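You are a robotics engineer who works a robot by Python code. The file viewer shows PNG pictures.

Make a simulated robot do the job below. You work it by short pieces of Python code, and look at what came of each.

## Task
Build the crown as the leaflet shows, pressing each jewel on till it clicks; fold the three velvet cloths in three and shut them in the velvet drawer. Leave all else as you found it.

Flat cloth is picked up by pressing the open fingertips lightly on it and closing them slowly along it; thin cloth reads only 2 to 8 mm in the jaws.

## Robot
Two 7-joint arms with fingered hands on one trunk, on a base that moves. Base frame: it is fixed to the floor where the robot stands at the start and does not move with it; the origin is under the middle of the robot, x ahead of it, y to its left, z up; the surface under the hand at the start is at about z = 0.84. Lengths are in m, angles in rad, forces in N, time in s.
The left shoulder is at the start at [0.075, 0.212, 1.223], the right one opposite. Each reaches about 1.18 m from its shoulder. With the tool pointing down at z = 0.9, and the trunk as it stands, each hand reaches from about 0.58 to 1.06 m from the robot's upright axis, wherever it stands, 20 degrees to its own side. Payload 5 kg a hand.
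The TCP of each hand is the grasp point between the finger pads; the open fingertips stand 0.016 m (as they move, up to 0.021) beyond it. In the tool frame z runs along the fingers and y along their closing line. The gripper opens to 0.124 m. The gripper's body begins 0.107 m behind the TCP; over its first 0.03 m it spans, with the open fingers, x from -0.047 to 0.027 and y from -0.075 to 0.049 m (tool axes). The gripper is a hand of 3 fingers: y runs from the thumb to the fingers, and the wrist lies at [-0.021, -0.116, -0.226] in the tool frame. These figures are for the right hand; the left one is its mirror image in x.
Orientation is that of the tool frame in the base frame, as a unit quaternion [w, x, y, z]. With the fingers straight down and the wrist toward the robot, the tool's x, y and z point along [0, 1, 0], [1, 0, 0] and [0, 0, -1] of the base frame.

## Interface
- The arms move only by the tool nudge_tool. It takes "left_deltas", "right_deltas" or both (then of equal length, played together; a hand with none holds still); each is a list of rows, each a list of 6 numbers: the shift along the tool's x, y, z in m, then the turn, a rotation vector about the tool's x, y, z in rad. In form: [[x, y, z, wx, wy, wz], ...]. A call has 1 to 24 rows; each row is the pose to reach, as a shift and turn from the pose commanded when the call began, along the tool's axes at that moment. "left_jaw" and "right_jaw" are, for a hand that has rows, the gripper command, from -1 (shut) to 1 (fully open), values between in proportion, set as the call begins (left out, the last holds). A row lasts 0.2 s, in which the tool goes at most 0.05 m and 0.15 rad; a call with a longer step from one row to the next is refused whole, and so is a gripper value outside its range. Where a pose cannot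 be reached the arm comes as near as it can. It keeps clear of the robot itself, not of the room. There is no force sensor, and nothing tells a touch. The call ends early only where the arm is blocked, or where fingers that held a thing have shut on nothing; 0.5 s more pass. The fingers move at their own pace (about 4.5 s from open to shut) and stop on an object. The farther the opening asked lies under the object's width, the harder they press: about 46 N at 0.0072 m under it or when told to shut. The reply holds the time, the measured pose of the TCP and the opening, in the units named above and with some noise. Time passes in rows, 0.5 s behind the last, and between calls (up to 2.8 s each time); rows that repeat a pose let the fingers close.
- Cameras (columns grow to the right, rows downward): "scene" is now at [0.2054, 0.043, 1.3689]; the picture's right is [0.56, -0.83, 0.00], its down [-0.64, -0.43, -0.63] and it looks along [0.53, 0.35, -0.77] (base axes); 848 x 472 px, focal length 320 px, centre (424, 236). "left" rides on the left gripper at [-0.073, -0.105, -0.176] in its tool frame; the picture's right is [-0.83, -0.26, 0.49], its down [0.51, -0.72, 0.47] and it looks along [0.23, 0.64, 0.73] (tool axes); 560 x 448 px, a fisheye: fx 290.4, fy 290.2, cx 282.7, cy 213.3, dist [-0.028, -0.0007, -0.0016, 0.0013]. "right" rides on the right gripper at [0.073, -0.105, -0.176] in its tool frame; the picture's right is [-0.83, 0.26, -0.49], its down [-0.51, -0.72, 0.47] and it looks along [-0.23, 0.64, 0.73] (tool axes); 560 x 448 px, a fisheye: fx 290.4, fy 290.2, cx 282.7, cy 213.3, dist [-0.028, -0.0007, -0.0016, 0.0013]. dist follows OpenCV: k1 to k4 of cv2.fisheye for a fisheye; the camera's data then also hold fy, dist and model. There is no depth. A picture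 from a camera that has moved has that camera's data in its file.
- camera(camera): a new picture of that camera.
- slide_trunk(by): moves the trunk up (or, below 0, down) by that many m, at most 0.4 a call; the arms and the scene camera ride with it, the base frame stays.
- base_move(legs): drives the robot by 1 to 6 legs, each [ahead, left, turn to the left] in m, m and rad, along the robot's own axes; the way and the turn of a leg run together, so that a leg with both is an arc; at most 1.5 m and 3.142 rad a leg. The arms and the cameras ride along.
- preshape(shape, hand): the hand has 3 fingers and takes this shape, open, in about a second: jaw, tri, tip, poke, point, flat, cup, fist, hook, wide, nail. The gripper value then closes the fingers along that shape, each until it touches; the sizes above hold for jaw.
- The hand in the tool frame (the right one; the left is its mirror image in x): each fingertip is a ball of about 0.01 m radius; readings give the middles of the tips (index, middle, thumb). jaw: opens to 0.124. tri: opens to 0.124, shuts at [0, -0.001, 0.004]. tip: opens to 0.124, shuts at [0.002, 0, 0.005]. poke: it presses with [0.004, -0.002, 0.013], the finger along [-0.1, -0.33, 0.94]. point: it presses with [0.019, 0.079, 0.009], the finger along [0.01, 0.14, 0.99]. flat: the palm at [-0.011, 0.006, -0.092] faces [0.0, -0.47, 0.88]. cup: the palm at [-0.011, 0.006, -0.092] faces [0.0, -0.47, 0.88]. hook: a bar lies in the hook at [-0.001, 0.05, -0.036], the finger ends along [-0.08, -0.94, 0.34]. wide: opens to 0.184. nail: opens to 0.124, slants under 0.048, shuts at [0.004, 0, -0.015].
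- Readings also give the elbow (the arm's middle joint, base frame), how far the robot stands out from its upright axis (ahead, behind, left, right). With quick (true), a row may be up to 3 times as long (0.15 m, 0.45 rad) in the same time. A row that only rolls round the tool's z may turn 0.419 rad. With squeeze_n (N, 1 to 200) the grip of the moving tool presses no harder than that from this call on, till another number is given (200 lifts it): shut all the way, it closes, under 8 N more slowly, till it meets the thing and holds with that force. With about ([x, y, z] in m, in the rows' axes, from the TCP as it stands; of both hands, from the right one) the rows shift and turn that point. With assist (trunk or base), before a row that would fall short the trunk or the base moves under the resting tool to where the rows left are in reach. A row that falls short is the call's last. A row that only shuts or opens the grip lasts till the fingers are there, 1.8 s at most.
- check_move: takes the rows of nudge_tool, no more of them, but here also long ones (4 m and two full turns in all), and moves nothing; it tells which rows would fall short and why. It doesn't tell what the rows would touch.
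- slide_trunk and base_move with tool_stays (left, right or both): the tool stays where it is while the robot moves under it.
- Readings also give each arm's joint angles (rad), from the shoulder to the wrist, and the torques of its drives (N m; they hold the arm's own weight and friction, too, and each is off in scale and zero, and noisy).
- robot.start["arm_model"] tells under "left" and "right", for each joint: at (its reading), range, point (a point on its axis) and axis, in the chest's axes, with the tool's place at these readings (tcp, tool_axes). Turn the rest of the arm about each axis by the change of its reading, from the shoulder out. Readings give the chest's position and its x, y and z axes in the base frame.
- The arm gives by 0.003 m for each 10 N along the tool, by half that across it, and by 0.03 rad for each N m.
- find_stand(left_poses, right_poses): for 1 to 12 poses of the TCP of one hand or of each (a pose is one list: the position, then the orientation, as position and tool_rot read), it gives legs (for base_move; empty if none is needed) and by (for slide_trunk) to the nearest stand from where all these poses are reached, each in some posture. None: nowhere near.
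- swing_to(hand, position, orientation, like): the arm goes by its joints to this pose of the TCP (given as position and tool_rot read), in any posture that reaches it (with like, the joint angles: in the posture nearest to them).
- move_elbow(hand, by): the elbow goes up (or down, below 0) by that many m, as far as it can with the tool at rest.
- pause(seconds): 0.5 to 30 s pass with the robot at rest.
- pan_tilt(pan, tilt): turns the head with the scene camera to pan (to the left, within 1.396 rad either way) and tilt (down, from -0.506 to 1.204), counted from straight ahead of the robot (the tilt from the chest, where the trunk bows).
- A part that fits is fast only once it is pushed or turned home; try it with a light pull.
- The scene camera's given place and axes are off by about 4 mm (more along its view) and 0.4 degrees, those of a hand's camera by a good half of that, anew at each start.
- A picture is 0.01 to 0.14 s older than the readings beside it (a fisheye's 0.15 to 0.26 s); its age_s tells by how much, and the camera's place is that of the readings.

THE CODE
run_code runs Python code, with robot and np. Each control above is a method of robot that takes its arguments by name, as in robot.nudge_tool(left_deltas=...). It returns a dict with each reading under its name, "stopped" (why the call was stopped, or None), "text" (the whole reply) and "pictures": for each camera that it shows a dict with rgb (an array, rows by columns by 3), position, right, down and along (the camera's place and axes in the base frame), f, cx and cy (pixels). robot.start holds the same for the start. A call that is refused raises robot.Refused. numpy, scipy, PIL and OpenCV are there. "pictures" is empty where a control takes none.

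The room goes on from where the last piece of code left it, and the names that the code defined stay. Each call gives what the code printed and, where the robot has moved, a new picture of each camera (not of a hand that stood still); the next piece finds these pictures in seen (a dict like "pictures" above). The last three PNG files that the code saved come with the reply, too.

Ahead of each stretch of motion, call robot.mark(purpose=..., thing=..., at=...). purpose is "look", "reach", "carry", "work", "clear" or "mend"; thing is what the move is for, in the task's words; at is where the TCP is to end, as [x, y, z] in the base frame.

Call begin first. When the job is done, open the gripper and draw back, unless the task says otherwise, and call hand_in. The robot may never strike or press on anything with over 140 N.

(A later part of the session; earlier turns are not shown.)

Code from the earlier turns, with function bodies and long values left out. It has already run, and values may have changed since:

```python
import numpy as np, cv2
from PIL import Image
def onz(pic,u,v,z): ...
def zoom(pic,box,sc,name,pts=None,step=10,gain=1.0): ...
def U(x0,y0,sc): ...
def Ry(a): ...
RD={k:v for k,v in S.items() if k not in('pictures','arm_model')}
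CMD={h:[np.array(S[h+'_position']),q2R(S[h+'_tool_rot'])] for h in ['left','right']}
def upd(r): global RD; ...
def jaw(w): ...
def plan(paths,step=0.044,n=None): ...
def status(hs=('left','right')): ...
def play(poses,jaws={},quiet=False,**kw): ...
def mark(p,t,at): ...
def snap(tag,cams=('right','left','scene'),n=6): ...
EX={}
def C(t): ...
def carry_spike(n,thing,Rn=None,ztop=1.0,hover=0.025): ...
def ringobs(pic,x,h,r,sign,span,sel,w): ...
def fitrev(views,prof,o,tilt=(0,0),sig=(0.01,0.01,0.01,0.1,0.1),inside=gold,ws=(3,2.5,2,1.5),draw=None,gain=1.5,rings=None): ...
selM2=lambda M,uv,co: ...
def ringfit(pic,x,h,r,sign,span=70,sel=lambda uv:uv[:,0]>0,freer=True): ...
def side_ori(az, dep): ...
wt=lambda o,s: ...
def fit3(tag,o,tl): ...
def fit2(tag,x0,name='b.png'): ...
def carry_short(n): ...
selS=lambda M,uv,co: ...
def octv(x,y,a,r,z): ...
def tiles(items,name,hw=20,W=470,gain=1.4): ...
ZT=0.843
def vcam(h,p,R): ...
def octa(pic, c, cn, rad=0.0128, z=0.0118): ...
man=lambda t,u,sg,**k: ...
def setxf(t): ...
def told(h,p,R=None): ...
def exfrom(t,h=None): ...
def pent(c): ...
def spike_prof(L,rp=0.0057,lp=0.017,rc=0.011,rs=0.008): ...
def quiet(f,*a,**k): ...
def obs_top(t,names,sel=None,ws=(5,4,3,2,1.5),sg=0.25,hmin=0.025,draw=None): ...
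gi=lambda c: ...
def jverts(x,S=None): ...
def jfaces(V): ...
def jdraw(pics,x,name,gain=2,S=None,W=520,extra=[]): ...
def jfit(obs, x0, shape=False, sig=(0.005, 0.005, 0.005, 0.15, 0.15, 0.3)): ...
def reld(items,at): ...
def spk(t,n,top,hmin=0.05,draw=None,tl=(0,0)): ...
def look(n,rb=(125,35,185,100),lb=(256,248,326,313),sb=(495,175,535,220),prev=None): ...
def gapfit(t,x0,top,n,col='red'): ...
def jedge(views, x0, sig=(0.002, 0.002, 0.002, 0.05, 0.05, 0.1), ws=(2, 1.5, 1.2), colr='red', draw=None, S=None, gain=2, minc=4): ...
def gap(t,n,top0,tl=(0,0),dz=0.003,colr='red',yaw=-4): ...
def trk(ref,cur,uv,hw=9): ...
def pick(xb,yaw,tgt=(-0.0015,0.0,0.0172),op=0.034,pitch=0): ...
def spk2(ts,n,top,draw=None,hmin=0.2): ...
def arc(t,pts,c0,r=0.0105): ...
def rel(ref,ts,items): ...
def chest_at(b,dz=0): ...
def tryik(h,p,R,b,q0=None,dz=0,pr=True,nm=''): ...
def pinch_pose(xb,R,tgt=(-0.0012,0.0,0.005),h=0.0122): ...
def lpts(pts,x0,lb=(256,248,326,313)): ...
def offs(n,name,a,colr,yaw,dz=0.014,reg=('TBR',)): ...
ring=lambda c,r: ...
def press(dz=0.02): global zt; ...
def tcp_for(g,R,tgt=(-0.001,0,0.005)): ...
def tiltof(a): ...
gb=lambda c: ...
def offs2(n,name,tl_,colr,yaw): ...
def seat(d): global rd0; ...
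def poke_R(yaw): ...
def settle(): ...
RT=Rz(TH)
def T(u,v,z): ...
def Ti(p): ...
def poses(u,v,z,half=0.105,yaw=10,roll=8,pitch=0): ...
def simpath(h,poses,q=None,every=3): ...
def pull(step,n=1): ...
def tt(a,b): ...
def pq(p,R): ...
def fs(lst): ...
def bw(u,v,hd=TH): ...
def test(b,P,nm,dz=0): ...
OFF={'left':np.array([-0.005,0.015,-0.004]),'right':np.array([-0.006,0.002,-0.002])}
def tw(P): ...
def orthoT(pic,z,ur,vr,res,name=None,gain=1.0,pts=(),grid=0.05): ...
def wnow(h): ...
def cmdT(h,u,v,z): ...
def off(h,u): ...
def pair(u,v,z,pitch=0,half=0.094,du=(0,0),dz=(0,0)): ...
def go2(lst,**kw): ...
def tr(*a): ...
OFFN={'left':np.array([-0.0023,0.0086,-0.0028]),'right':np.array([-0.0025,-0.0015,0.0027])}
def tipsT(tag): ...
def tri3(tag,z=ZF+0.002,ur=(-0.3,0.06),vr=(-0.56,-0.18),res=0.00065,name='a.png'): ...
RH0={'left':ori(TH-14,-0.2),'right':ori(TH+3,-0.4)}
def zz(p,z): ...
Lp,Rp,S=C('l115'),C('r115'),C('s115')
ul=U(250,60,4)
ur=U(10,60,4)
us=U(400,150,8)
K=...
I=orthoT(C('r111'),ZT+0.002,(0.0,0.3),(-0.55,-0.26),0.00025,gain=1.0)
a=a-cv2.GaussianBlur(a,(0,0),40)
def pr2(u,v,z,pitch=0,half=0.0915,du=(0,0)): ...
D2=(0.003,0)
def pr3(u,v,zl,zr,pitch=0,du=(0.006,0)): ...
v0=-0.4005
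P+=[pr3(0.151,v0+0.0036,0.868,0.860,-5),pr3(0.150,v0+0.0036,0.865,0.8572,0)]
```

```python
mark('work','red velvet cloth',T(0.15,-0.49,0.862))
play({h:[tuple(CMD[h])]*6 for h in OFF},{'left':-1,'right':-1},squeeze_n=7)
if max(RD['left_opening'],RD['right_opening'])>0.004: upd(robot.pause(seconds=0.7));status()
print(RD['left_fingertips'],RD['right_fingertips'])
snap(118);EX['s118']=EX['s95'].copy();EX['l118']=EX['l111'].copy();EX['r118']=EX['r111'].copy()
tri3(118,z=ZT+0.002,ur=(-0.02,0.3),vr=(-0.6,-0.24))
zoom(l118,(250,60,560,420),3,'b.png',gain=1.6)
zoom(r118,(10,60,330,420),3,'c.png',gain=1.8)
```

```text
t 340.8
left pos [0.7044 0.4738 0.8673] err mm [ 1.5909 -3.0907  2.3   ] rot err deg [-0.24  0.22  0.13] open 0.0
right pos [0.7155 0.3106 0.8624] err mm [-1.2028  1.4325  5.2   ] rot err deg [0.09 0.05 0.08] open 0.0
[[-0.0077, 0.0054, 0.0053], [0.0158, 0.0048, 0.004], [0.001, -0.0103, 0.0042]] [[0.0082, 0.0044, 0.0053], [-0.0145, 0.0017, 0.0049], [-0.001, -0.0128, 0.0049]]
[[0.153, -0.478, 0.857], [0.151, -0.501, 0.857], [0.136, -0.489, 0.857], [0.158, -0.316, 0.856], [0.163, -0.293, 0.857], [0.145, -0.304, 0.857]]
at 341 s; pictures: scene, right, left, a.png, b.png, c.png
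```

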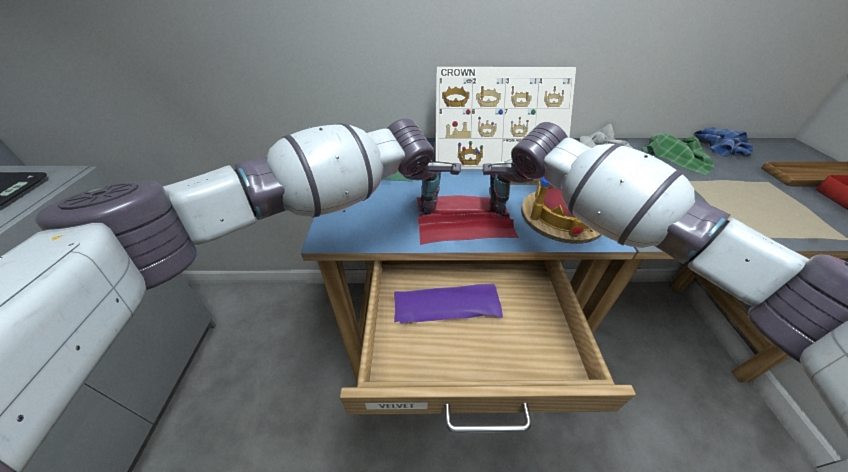

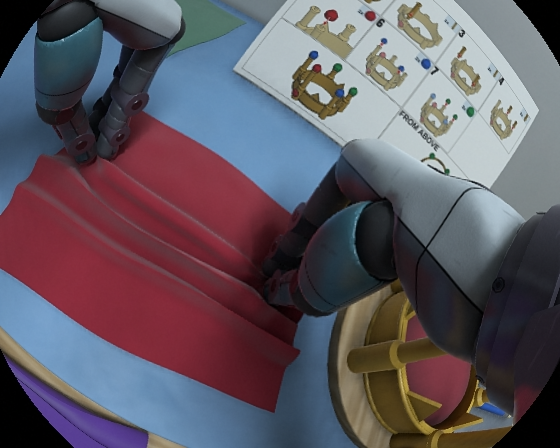

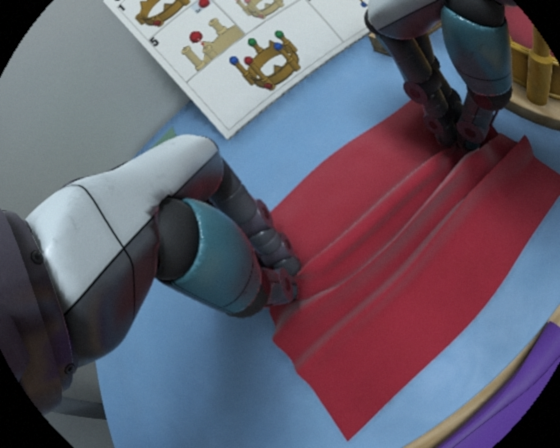

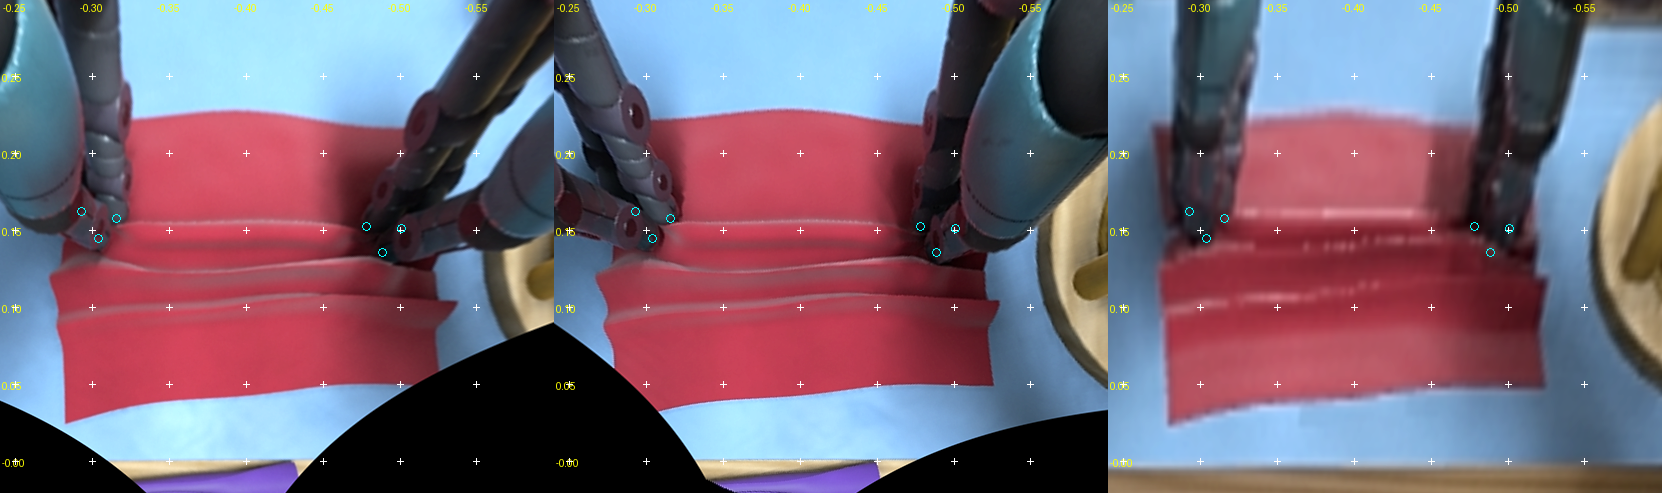

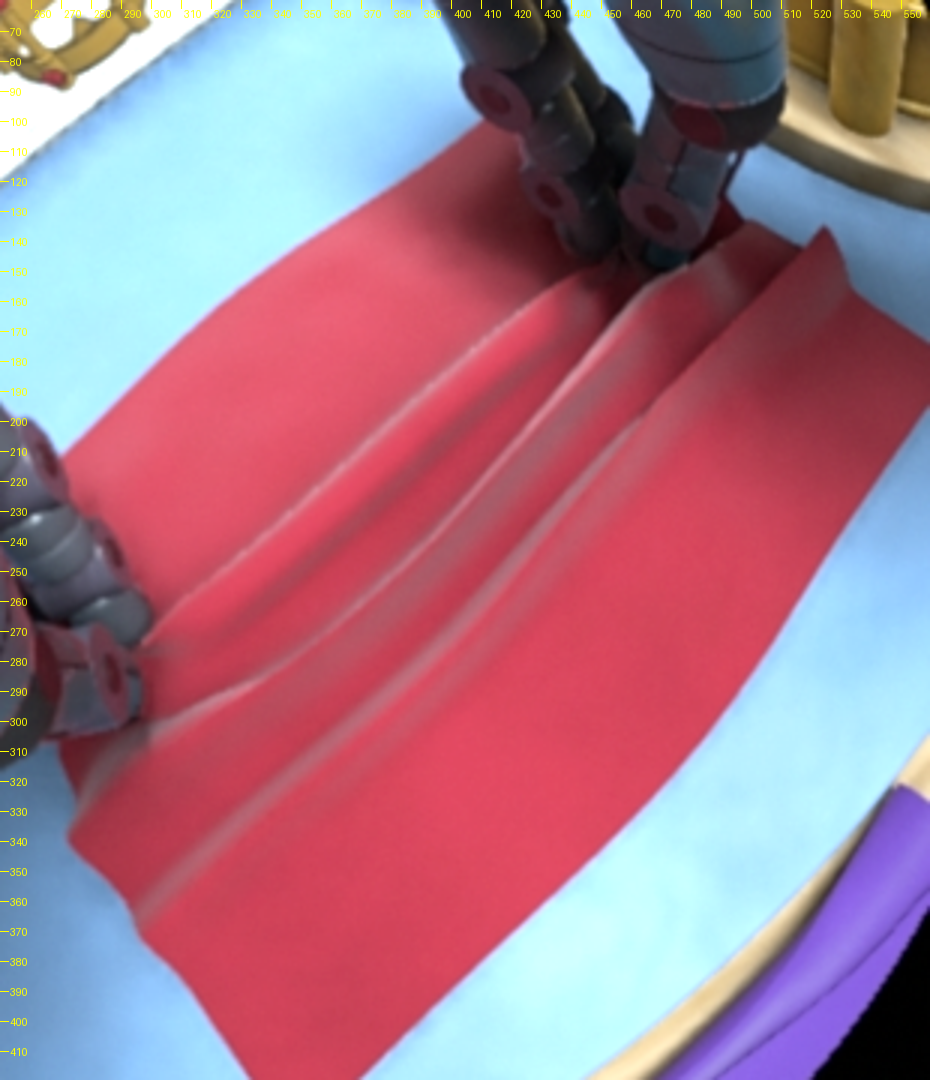

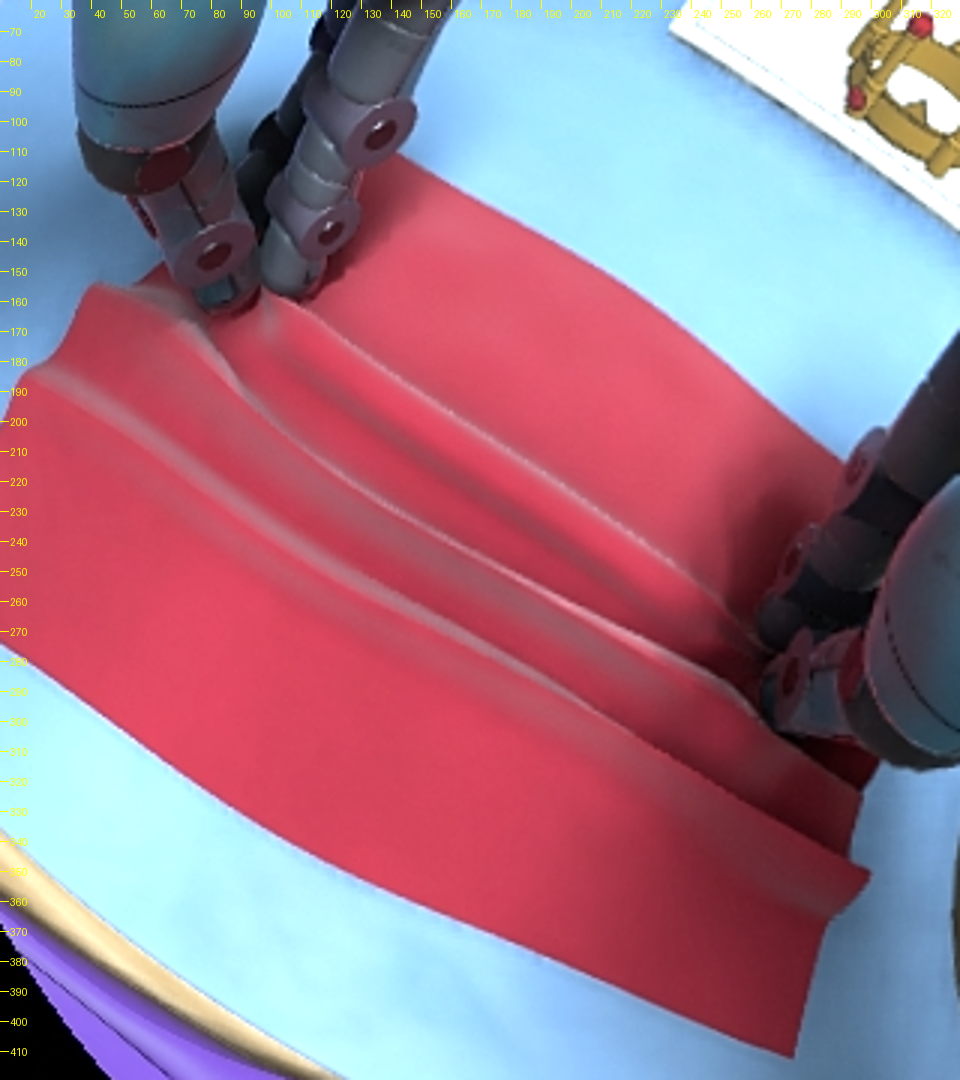

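```python
mark('carry','red velvet cloth',T(-0.22,-0.46,0.925))
P=[pr3(u,v,zl,zr,0,du=(d,0)) for u,v,zl,zr,d in ((0.150,-0.397,0.867,0.859,0.006),(0.150,-0.397,0.873,0.866,0.005),(0.149,-0.396,0.883,0.876,0.004),(0.147,-0.395,0.897,0.890,0.002),(0.144,-0.393,0.915,0.907,0))]
play({h:[p[h] for p in P] for h in OFF},squeeze_n=16)
settle();print(RD['left_fingertips'],RD['right_fingertips'])
snap(119);EX['s119']=EX['s95'].copy();EX['l119']=EX['l111'].copy();EX['r119']=EX['r111'].copy()
zoom(l119,(250,60,560,420),3,'b.png',gain=1.6)
zoom(r119,(10,60,330,420),3,'c.png',gain=1.8)
```

```text
t 342.3
left pos [0.6927 0.478  0.9125] err mm [ 2.1949 -1.687  -2.5   ] rot err deg [-0.01  0.13  0.04] open 0.0
right pos [0.7096 0.3131 0.907 ] err mm [-0.774   0.5923  0.    ] rot err deg [ 0.02 -0.04  0.08] open 0.0
[[-0.0088, 0.0024, 0.0051], [0.0159, 0.005, 0.0047], [0.001, -0.0093, 0.0029]] [[0.008, 0.0032, 0.0047], [-0.0145, 0.0017, 0.0049], [0.0003, -0.0128, 0.0047]]
at 343 s; pictures: scene, right, left, b.png, c.png
```

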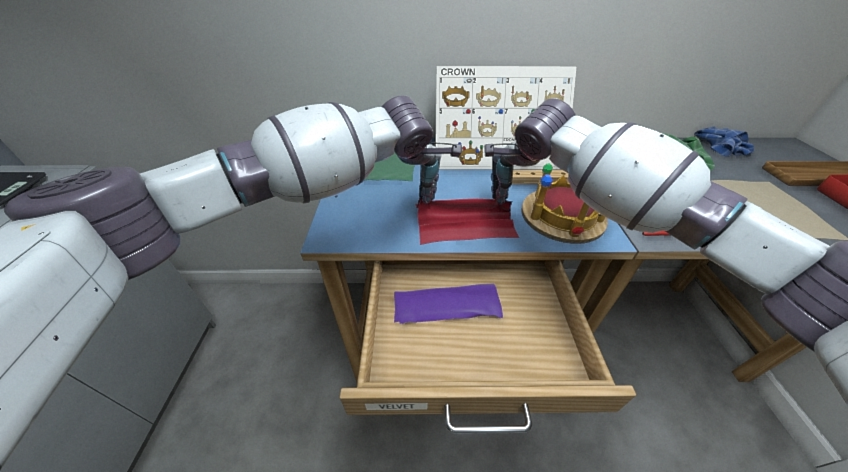

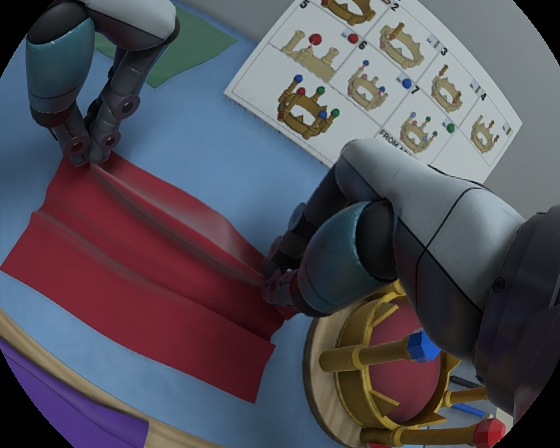

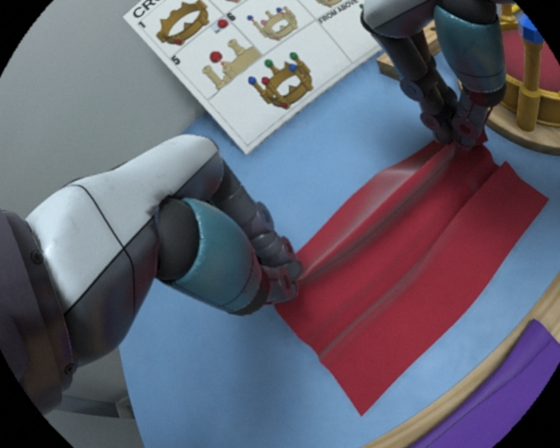

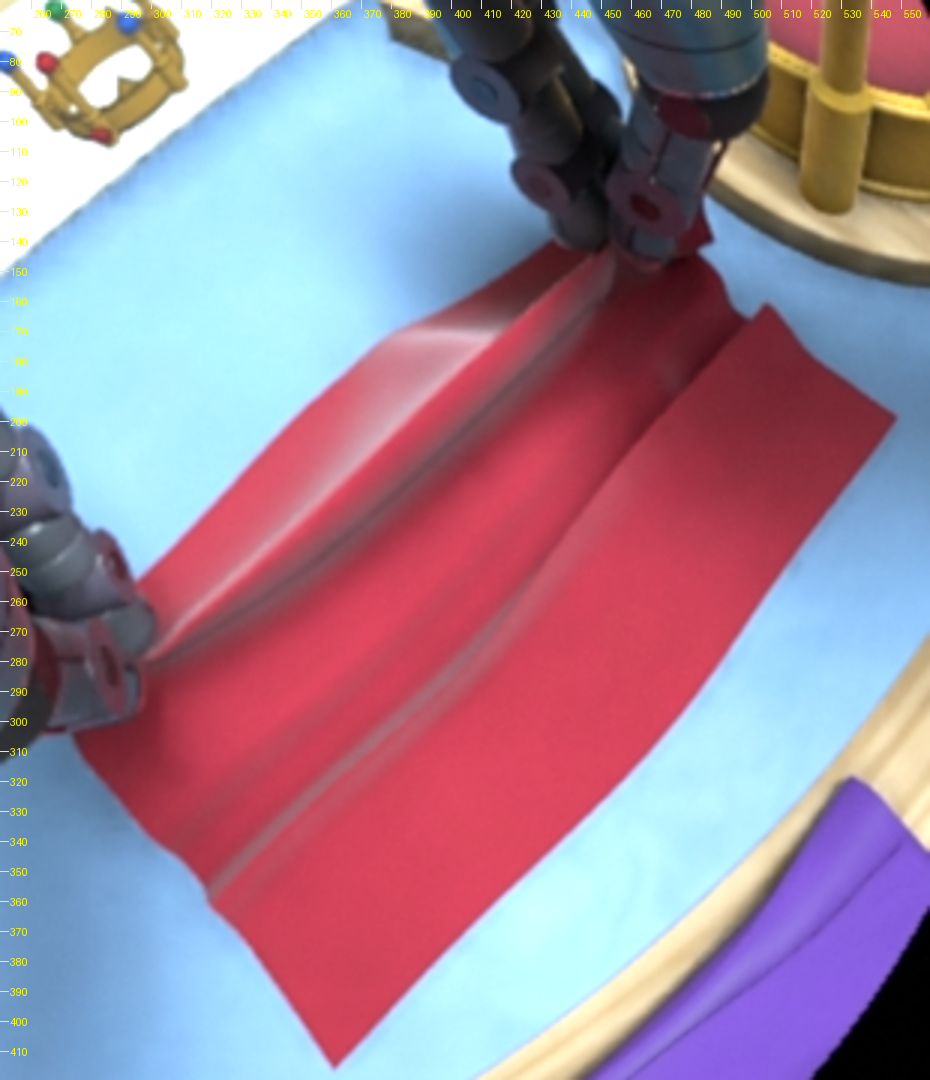

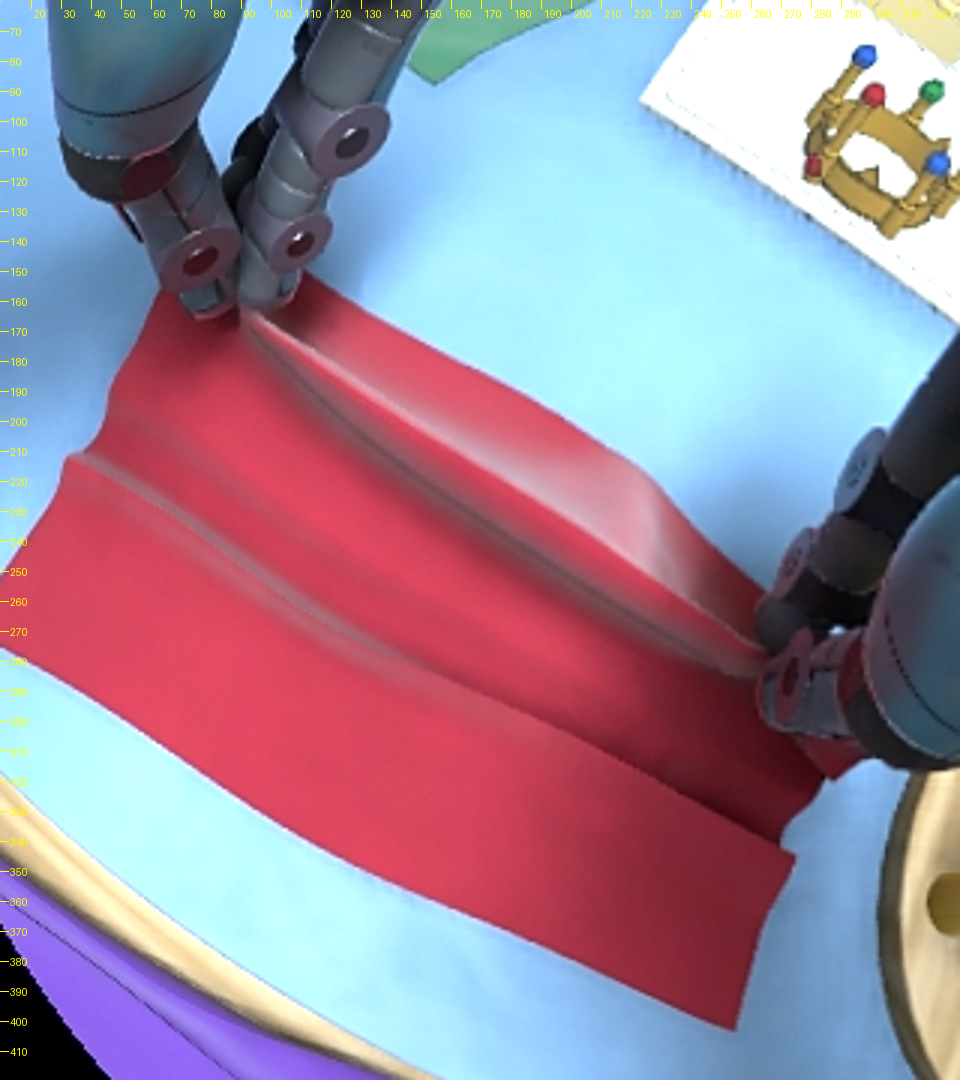

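```python
OFFF={h:OFF[h].copy() for h in OFF}
print({h:Ti(wnow(h)).round(4) for h in OFF})
def off(h,u):
    s=np.clip((u+0.18)/(0.14+0.18),0,1.9); return OFFN[h]+(OFFF[h]-OFFN[h])*s
HF=0.0905;DU=(-0.002,0.0)
pp=lambda u,v,z,pitch,**k: pair(u,v,z,pitch,half=HF,du=k.pop('du',DU),**k)
W=[pp(0.12,-0.385,0.97,-1),pp(0.06,-0.375,1.03,-5),pp(-0.06,-0.365,1.035,-10),pp(-0.17,-0.36,0.985,-14),pp(-0.205,-0.36,0.935,-12)]
W2=[pp(-0.19,-0.36,0.912,-4),pp(-0.138,-0.36,0.88,10),pp(-0.144,-0.36,0.836,18),pp(-0.203,-0.36,0.779,16)]
go2(W+W2,check=True)
ps=plan({h:[P[h] for P in W+W2] for h in OFF},0.035,None); simpath('right',ps['right'],every=2);simpath('left',ps['left'],every=2);
```

```text
{'left': array([ 0.1438, -0.3021,  0.9063]), 'right': array([ 0.1437, -0.484 ,  0.9066])}
18 rows: every row is in reach
left fingertips at the last pose, as now bent (base frame): [[0.345, 0.476, 0.777], [0.352, 0.5, 0.779], [0.336, 0.488, 0.776]]
right fingertips at the last pose, as now bent (base frame): [[0.365, 0.324, 0.772], [0.368, 0.301, 0.772], [0.351, 0.313, 0.768]]
0 [ 1.67  0.7  -1.12  1.54  0.85 -1.24  0.72] 0.0 0.0 elbow [ 0.27 -0.02  1.09]
2 [ 1.72  0.73 -1.09  1.63  0.91 -1.36  0.74] 0.0 0.0 elbow [ 0.28 -0.03  1.11]
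4 [ 1.77  0.76 -1.07  1.73  0.99 -1.49  0.78] 0.0 0.0 elbow [ 0.27 -0.04  1.13]
6 [ 1.75  0.82 -1.06  1.89  1.05 -1.58  0.87] 0.0 0.0 elbow [ 0.26 -0.06  1.13]
8 [ 1.74  0.87 -1.04  2.04  1.11 -1.64  0.96] 0.0 0.0 elbow [ 0.24 -0.08  1.13]
10 [ 1.69  0.93 -1.05  2.18  1.13 -1.67  1.06] 0.0 0.0 elbow [ 0.22 -0.11  1.13]
12 [ 1.61  0.98 -1.07  2.31  1.09 -1.64  1.13] 0.0 0.0 elbow [ 0.19 -0.12  1.11]
14 [ 1.51  1.03 -1.13  2.39  0.89 -1.55  1.19] 0.0 0.0 elbow [ 0.16 -0.14  1.09]
16 [ 1.44  1.04 -1.17  2.38  0.59 -1.43  1.21] 0.0 0.0 elbow [ 0.15 -0.14  1.07]
18 [ 1.31  1.04 -1.23  2.37  0.22 -1.31  1.3 ] 0.0 0.0 elbow [ 0.13 -0.14  1.05]
20 [ 1.19  1.05 -1.3   2.37  0.01 -1.27  1.39] 0.0 0.0 elbow [ 0.1  -0.15  1.02]
22 [ 1.14  1.07 -1.32  2.4  -0.06 -1.28  1.42] 0.0 0.0 elbow [ 0.09 -0.15  1.02]
0 [ 1.88  0.42 -1.42  1.45  0.92 -1.18  0.86] 0.0 0.0 elbow [0.28 0.85 1.14]
2 [ 1.93  0.46 -1.39  1.54  0.99 -1.27  0.88] 0.0 0.0 elbow [0.28 0.87 1.17]
4 [ 1.98  0.5  -1.35  1.65  1.08 -1.38  0.91] 0.0 0.0 elbow [0.27 0.89 1.19]
6 [ 1.98  0.56 -1.34  1.82  1.13 -1.46  1.  ] 0.0 0.0 elbow [0.26 0.92 1.19]
8 [ 1.97  0.61 -1.33  1.97  1.17 -1.52  1.09] 0.0 0.0 elbow [0.24 0.94 1.19]
10 [ 1.94  0.66 -1.34  2.12  1.18 -1.55  1.2 ] 0.0 0.0 elbow [0.23 0.95 1.18]
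12 [ 1.88  0.68 -1.38  2.24  1.12 -1.55  1.29] 0.0 0.0 elbow [0.22 0.96 1.16]
14 [ 1.81  0.7  -1.45  2.32  0.91 -1.53  1.36] 0.0 0.0 elbow [0.21 0.97 1.13]
16 [ 1.77  0.7  -1.53  2.31  0.62 -1.48  1.37] 0.0 0.0 elbow [0.2  0.97 1.11]
18 [ 1.69  0.7  -1.63  2.31  0.26 -1.45  1.43] 0.0 0.0 elbow [0.19 0.96 1.08]
20 [ 1.59  0.69 -1.71  2.31  0.06 -1.46  1.49] 0.0 0.0 elbow [0.17 0.96 1.04]
22 [ 1.54  0.69 -1.75  2.34  0.01 -1.5   1.51] 0.0 0.0 elbow [0.17 0.96 1.02]
at 343 s; pictures: scene
```

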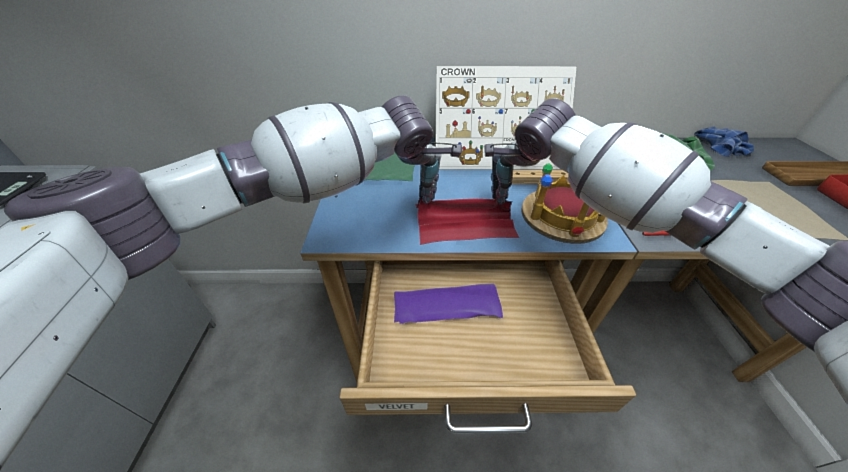

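```python
go2(W,step=0.025)
settle();snap(120);status();print(RD['left_fingertips'],RD['right_fingertips'])
EX['s120']=EX['s95'].copy();exfrom('l120');exfrom('r120')
zoom(s120,(330,180,650,430),4,'a.png',gain=1.2)
zoom(l120,(220,60,560,420),3,'b.png',gain=1.4)
zoom(r120,(0,60,340,420),3,'c.png',gain=1.5)
```

```text
t 347.2
left pos [0.3406 0.4845 0.9376] err mm [ 2.0226 -1.2482 -2.2   ] rot err deg [0.   0.39 0.15] open 0.0
right pos [0.3601 0.3146 0.9317] err mm [-0.0737 -0.1744 -0.6   ] rot err deg [-0.2   0.21 -0.19] open 0.0
left pos [0.3412 0.4844 0.9377] err mm [ 2.6226 -1.3482 -2.1   ] rot err deg [ 0.05 -0.02  0.15] open 0.0
right pos [0.3603 0.3147 0.9318] err mm [ 0.1263 -0.0744 -0.5   ] rot err deg [-0.28  0.29 -0.18] open 0.0
[[-0.0088, 0.0024, 0.0051], [0.0159, 0.005, 0.0047], [0.001, -0.0093, 0.0029]] [[0.008, 0.0032, 0.0047], [-0.0145, 0.0017, 0.0049], [-0.0008, -0.0117, 0.0053]]
at 348 s; pictures: scene, right, left, a.png, b.png, c.png
```

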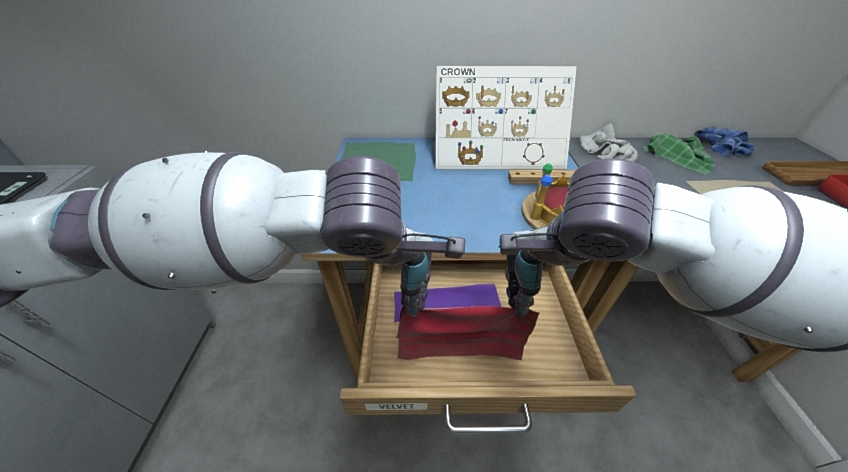

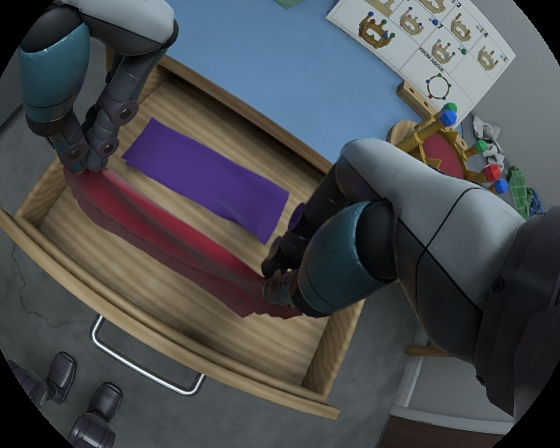

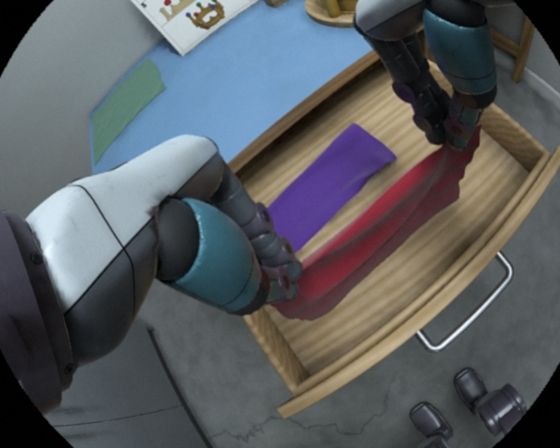

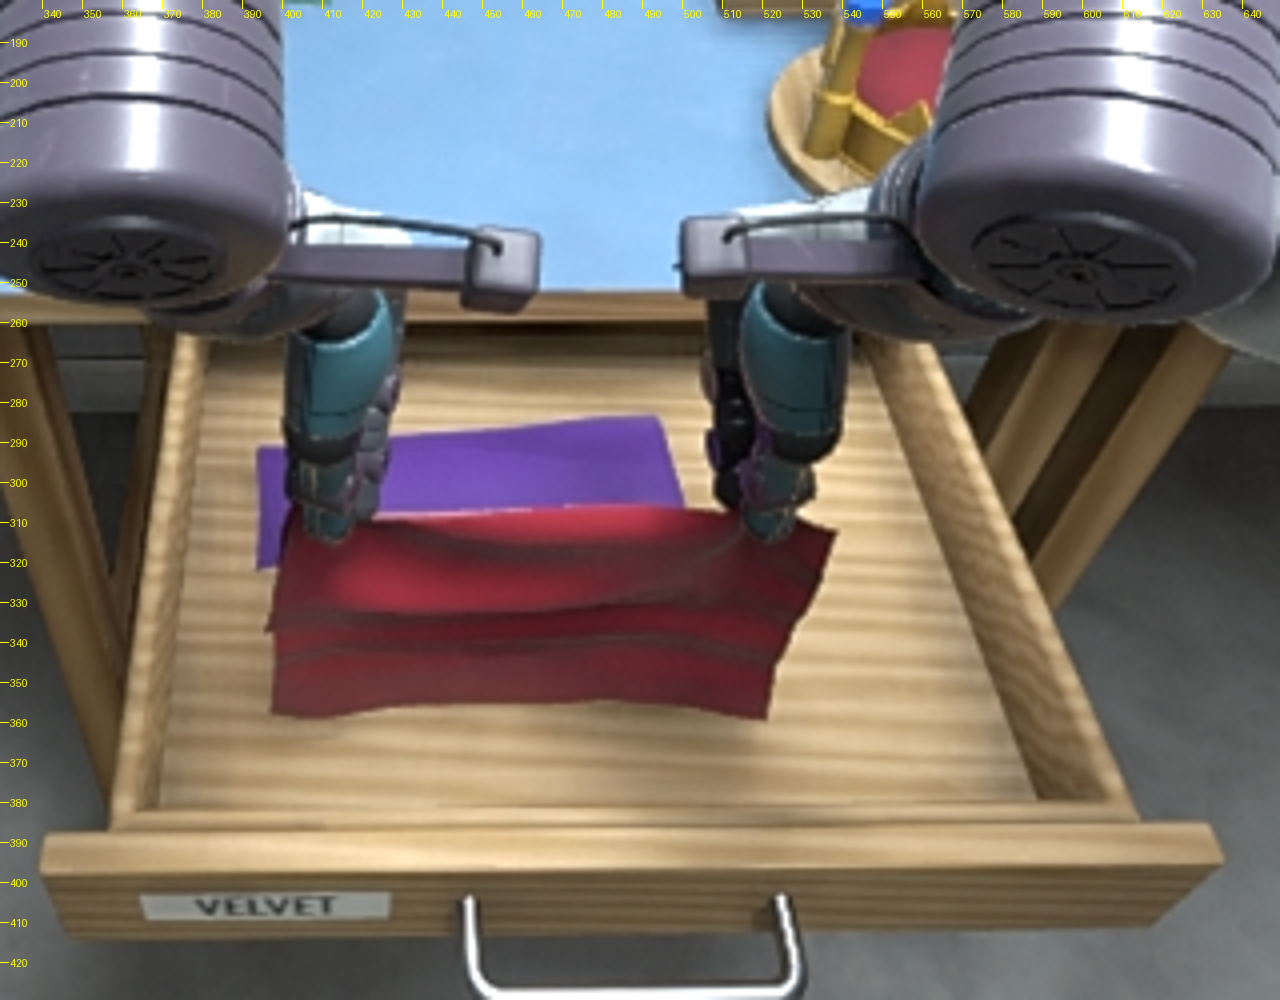

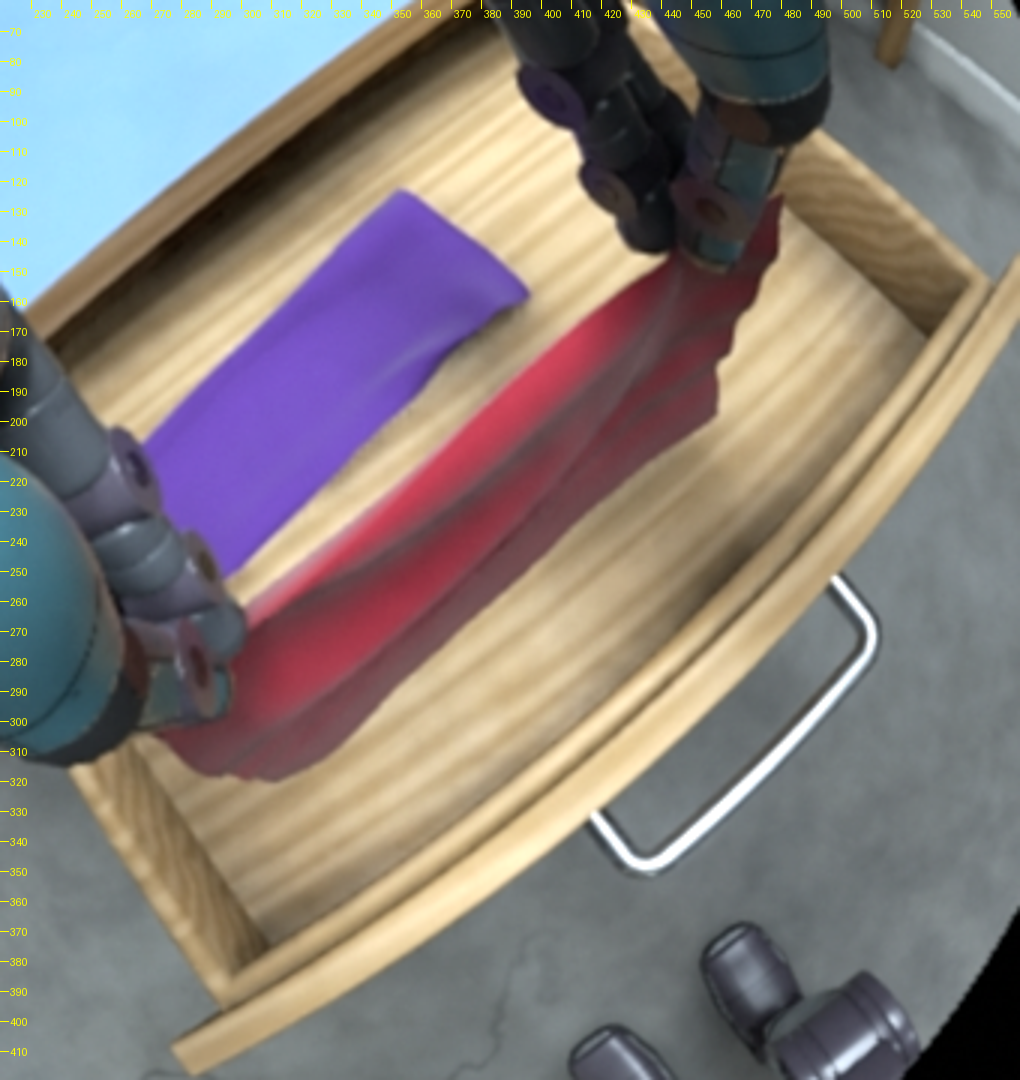

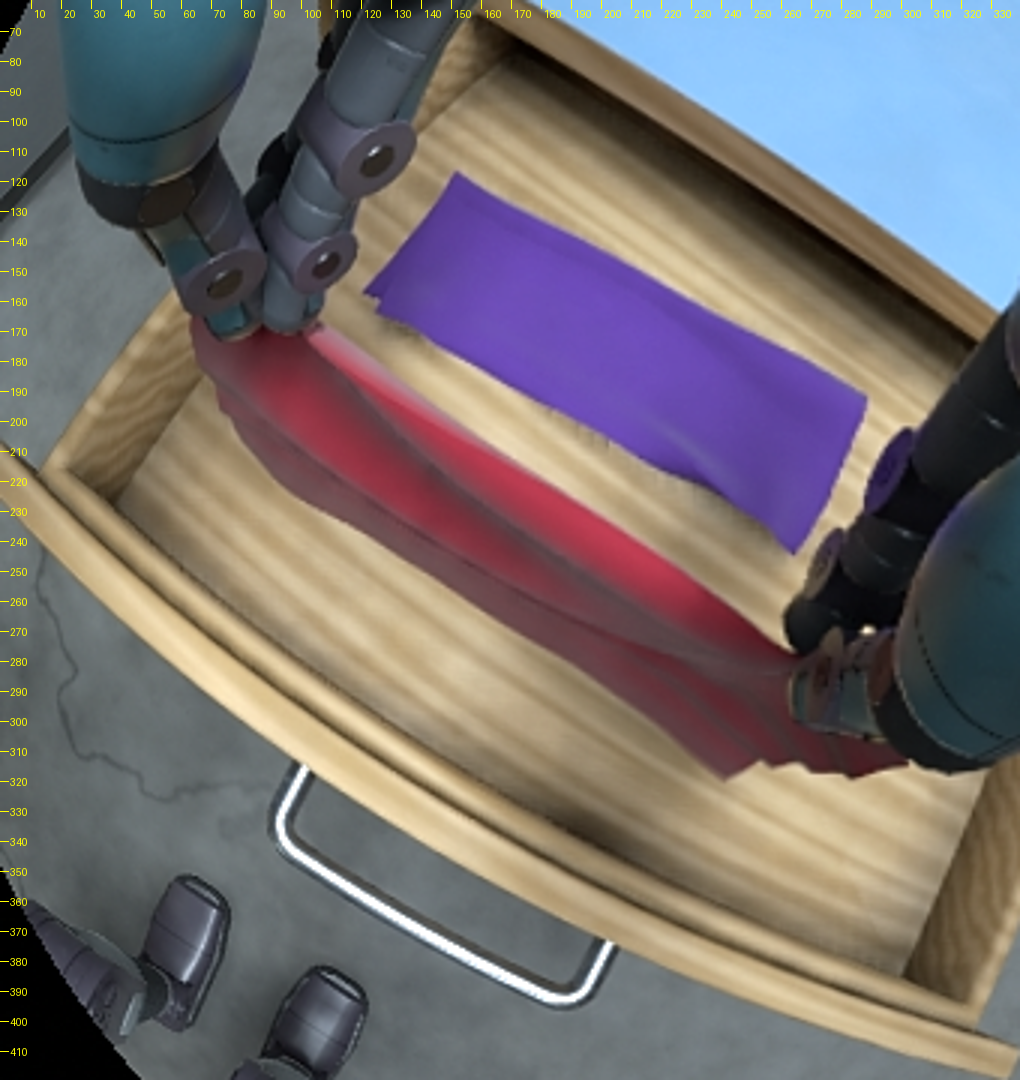

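```python
Lp,Rp,S=C('l120'),C('r120'),C('s120');ul=U(220,60,3);ur=U(0,60,3);us=U(330,180,4)
print('right',tr((Lp,*ul(718,414)),(Rp,*ur(723,781)),(S,*us(767,720))))
print('left',tr((Lp,*ul(272,782)),(Rp,*ur(265,470)),(S,*us(272,714))))
print('dwl',tr((Lp,*ul(228,985)),(Rp,*ur(55,468)),(S,*us(134,815))))
print('purple',[tr((Rp,*ur(*a)),(S,*us(*b))) for a,b in (((456,171),(257,447)),((362,292),(256,569)),((868,398),(656,416)))],tr((Lp,*ul(532,296)),(Rp,*ur(794,555))))
print(np.round(tipsT(120),3))
```

```text
right (array([-0.2326, -0.4801,  0.7763]), [0.0031, 0.0032, 0.0005])
left (array([-0.2241, -0.2353,  0.7626]), [0.0068, 0.0089, 0.0029])
dwl (array([-0.2889, -0.1785,  0.8079]), [0.0014, 0.0009, 0.0008])
purple [(array([-0.0465, -0.2158,  0.752 ]), [0.0009, 0.0009]), (array([-0.1284, -0.2203,  0.7466]), [0.0013, 0.0013]), (array([-0.0214, -0.4659,  0.7504]), [0.0012, 0.0012])] (array([-0.1118, -0.4748,  0.7312]), [0.0009, 0.0009])
[[-0.203 -0.442  0.929]
 [-0.204 -0.465  0.929]
 [-0.217 -0.452  0.932]
 [-0.208 -0.28   0.93 ]
 [-0.201 -0.256  0.929]
 [-0.217 -0.268  0.934]]
at 348 s; pictures: none, as the robot has not moved
```

```python
mark('work','red velvet cloth',T(-0.203,-0.45,0.777))
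W=[pp(-0.197,-0.36,0.914,-7),pp(-0.175,-0.36,0.896,0),pp(-0.15,-0.36,0.880,7),pp(-0.134,-0.36,0.868,12),pp(-0.136,-0.36,0.848,16),pp(-0.142,-0.36,0.830,19)]
go2(W,step=0.013)
settle();snap(121);status();EX['s121']=EX['s95'].copy();exfrom('l121');exfrom('r121')
tri3(121)
```

```text
t 351.9
left pos [0.4042 0.4895 0.8329] err mm [ 2.9683 -1.2094 -2.2915] rot err deg [ 0.01  0.22 -0.  ] open 0.0
right pos [0.4227 0.3207 0.8274] err mm [-0.1616  0.2202 -0.2416] rot err deg [-0.07  0.15 -0.32] open 0.0
left pos [0.4042 0.4895 0.8329] err mm [ 2.9683 -1.2094 -2.2915] rot err deg [ 0.02  0.23 -0.07] open 0.0
right pos [0.4228 0.3207 0.8274] err mm [-0.0616  0.2202 -0.2416] rot err deg [-0.18  0.23 -0.17] open 0.0
[[-0.138, -0.442, 0.826], [-0.139, -0.465, 0.826], [-0.153, -0.451, 0.821], [-0.144, -0.279, 0.825], [-0.136, -0.256, 0.828], [-0.153, -0.267, 0.824]]
at 352 s; pictures: scene, right, left, a.png
```

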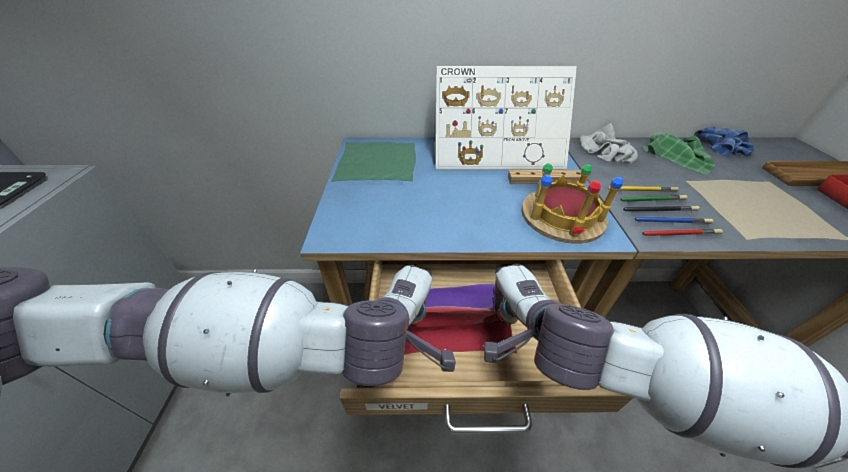

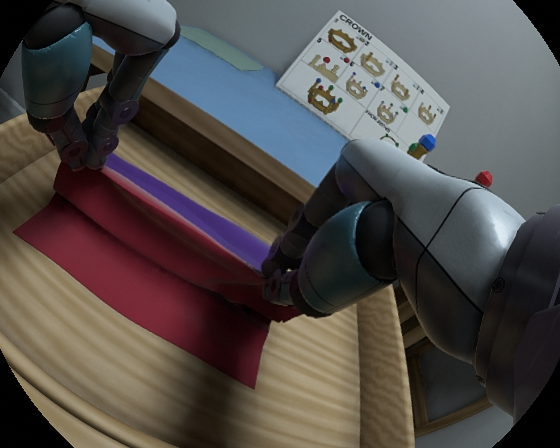

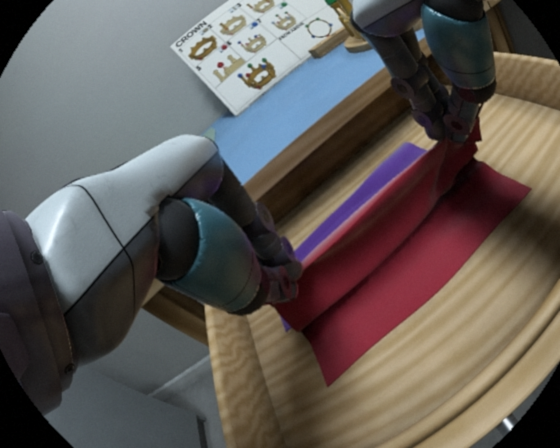

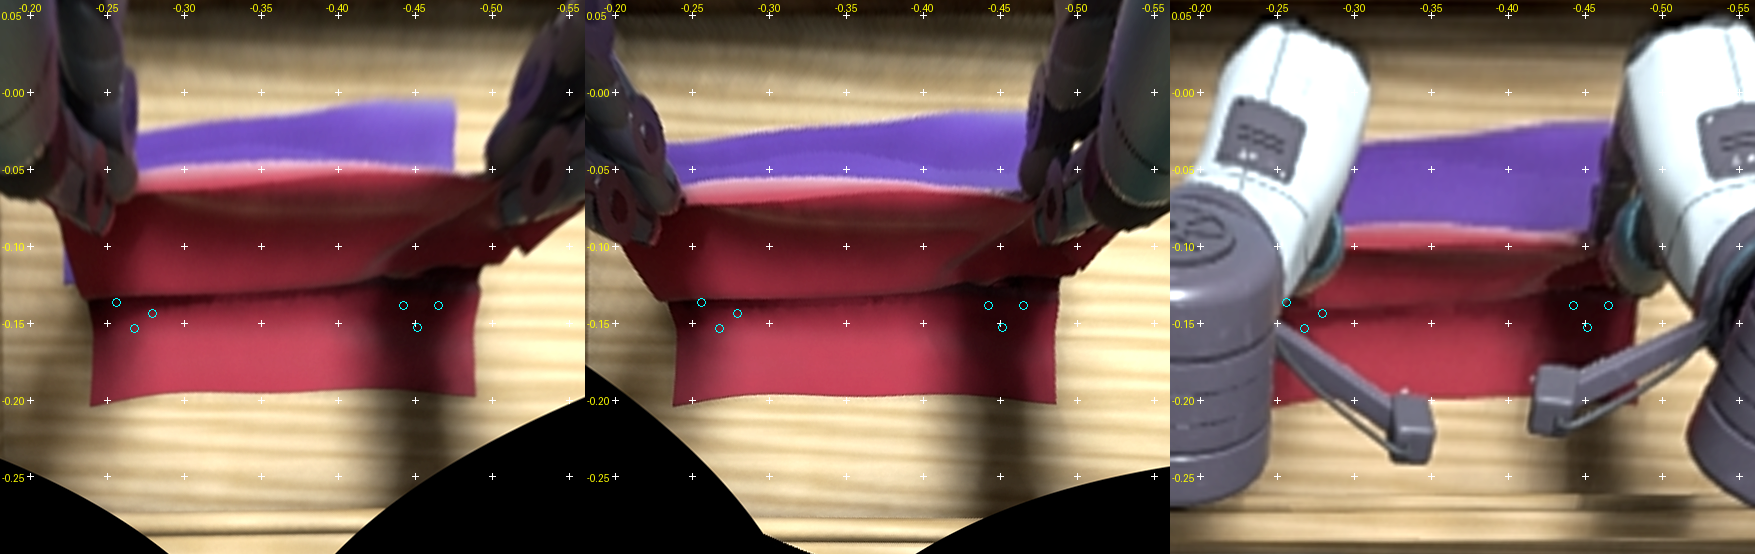

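```python
W=[pp(-0.160,-0.36,0.818,19),pp(-0.180,-0.36,0.799,18),pp(-0.193,-0.36,0.778,17)]
go2(W,step=0.011)
settle();snap(122);status();EX['s122']=EX['s95'].copy();exfrom('l122');exfrom('r122')
tri3(122)
zoom(l122,(220,60,560,420),3,'b.png',gain=1.6)
zoom(r122,(0,60,340,420),3,'c.png',gain=1.8)
```

```text
t 354.7
left pos [0.3537 0.4855 0.7805] err mm [ 3.172  -1.3358 -2.3   ] rot err deg [ 0.02  0.06 -0.14] open 0.0
right pos [0.3723 0.3157 0.7746] err mm [ 0.1757 -0.162  -0.7   ] rot err deg [ 0.06 -0.12 -0.24] open 0.0
left pos [0.3538 0.4855 0.7806] err mm [ 3.272  -1.3358 -2.2   ] rot err deg [ 0.02  0.06 -0.14] open 0.0
right pos [0.3723 0.3157 0.7746] err mm [ 0.1757 -0.162  -0.7   ] rot err deg [ 0.06 -0.12 -0.24] open 0.0
[[-0.19, -0.443, 0.774], [-0.19, -0.466, 0.773], [-0.204, -0.452, 0.768], [-0.195, -0.28, 0.773], [-0.188, -0.257, 0.776], [-0.205, -0.268, 0.773]]
at 355 s; pictures: scene, right, left, a.png, b.png, c.png
```

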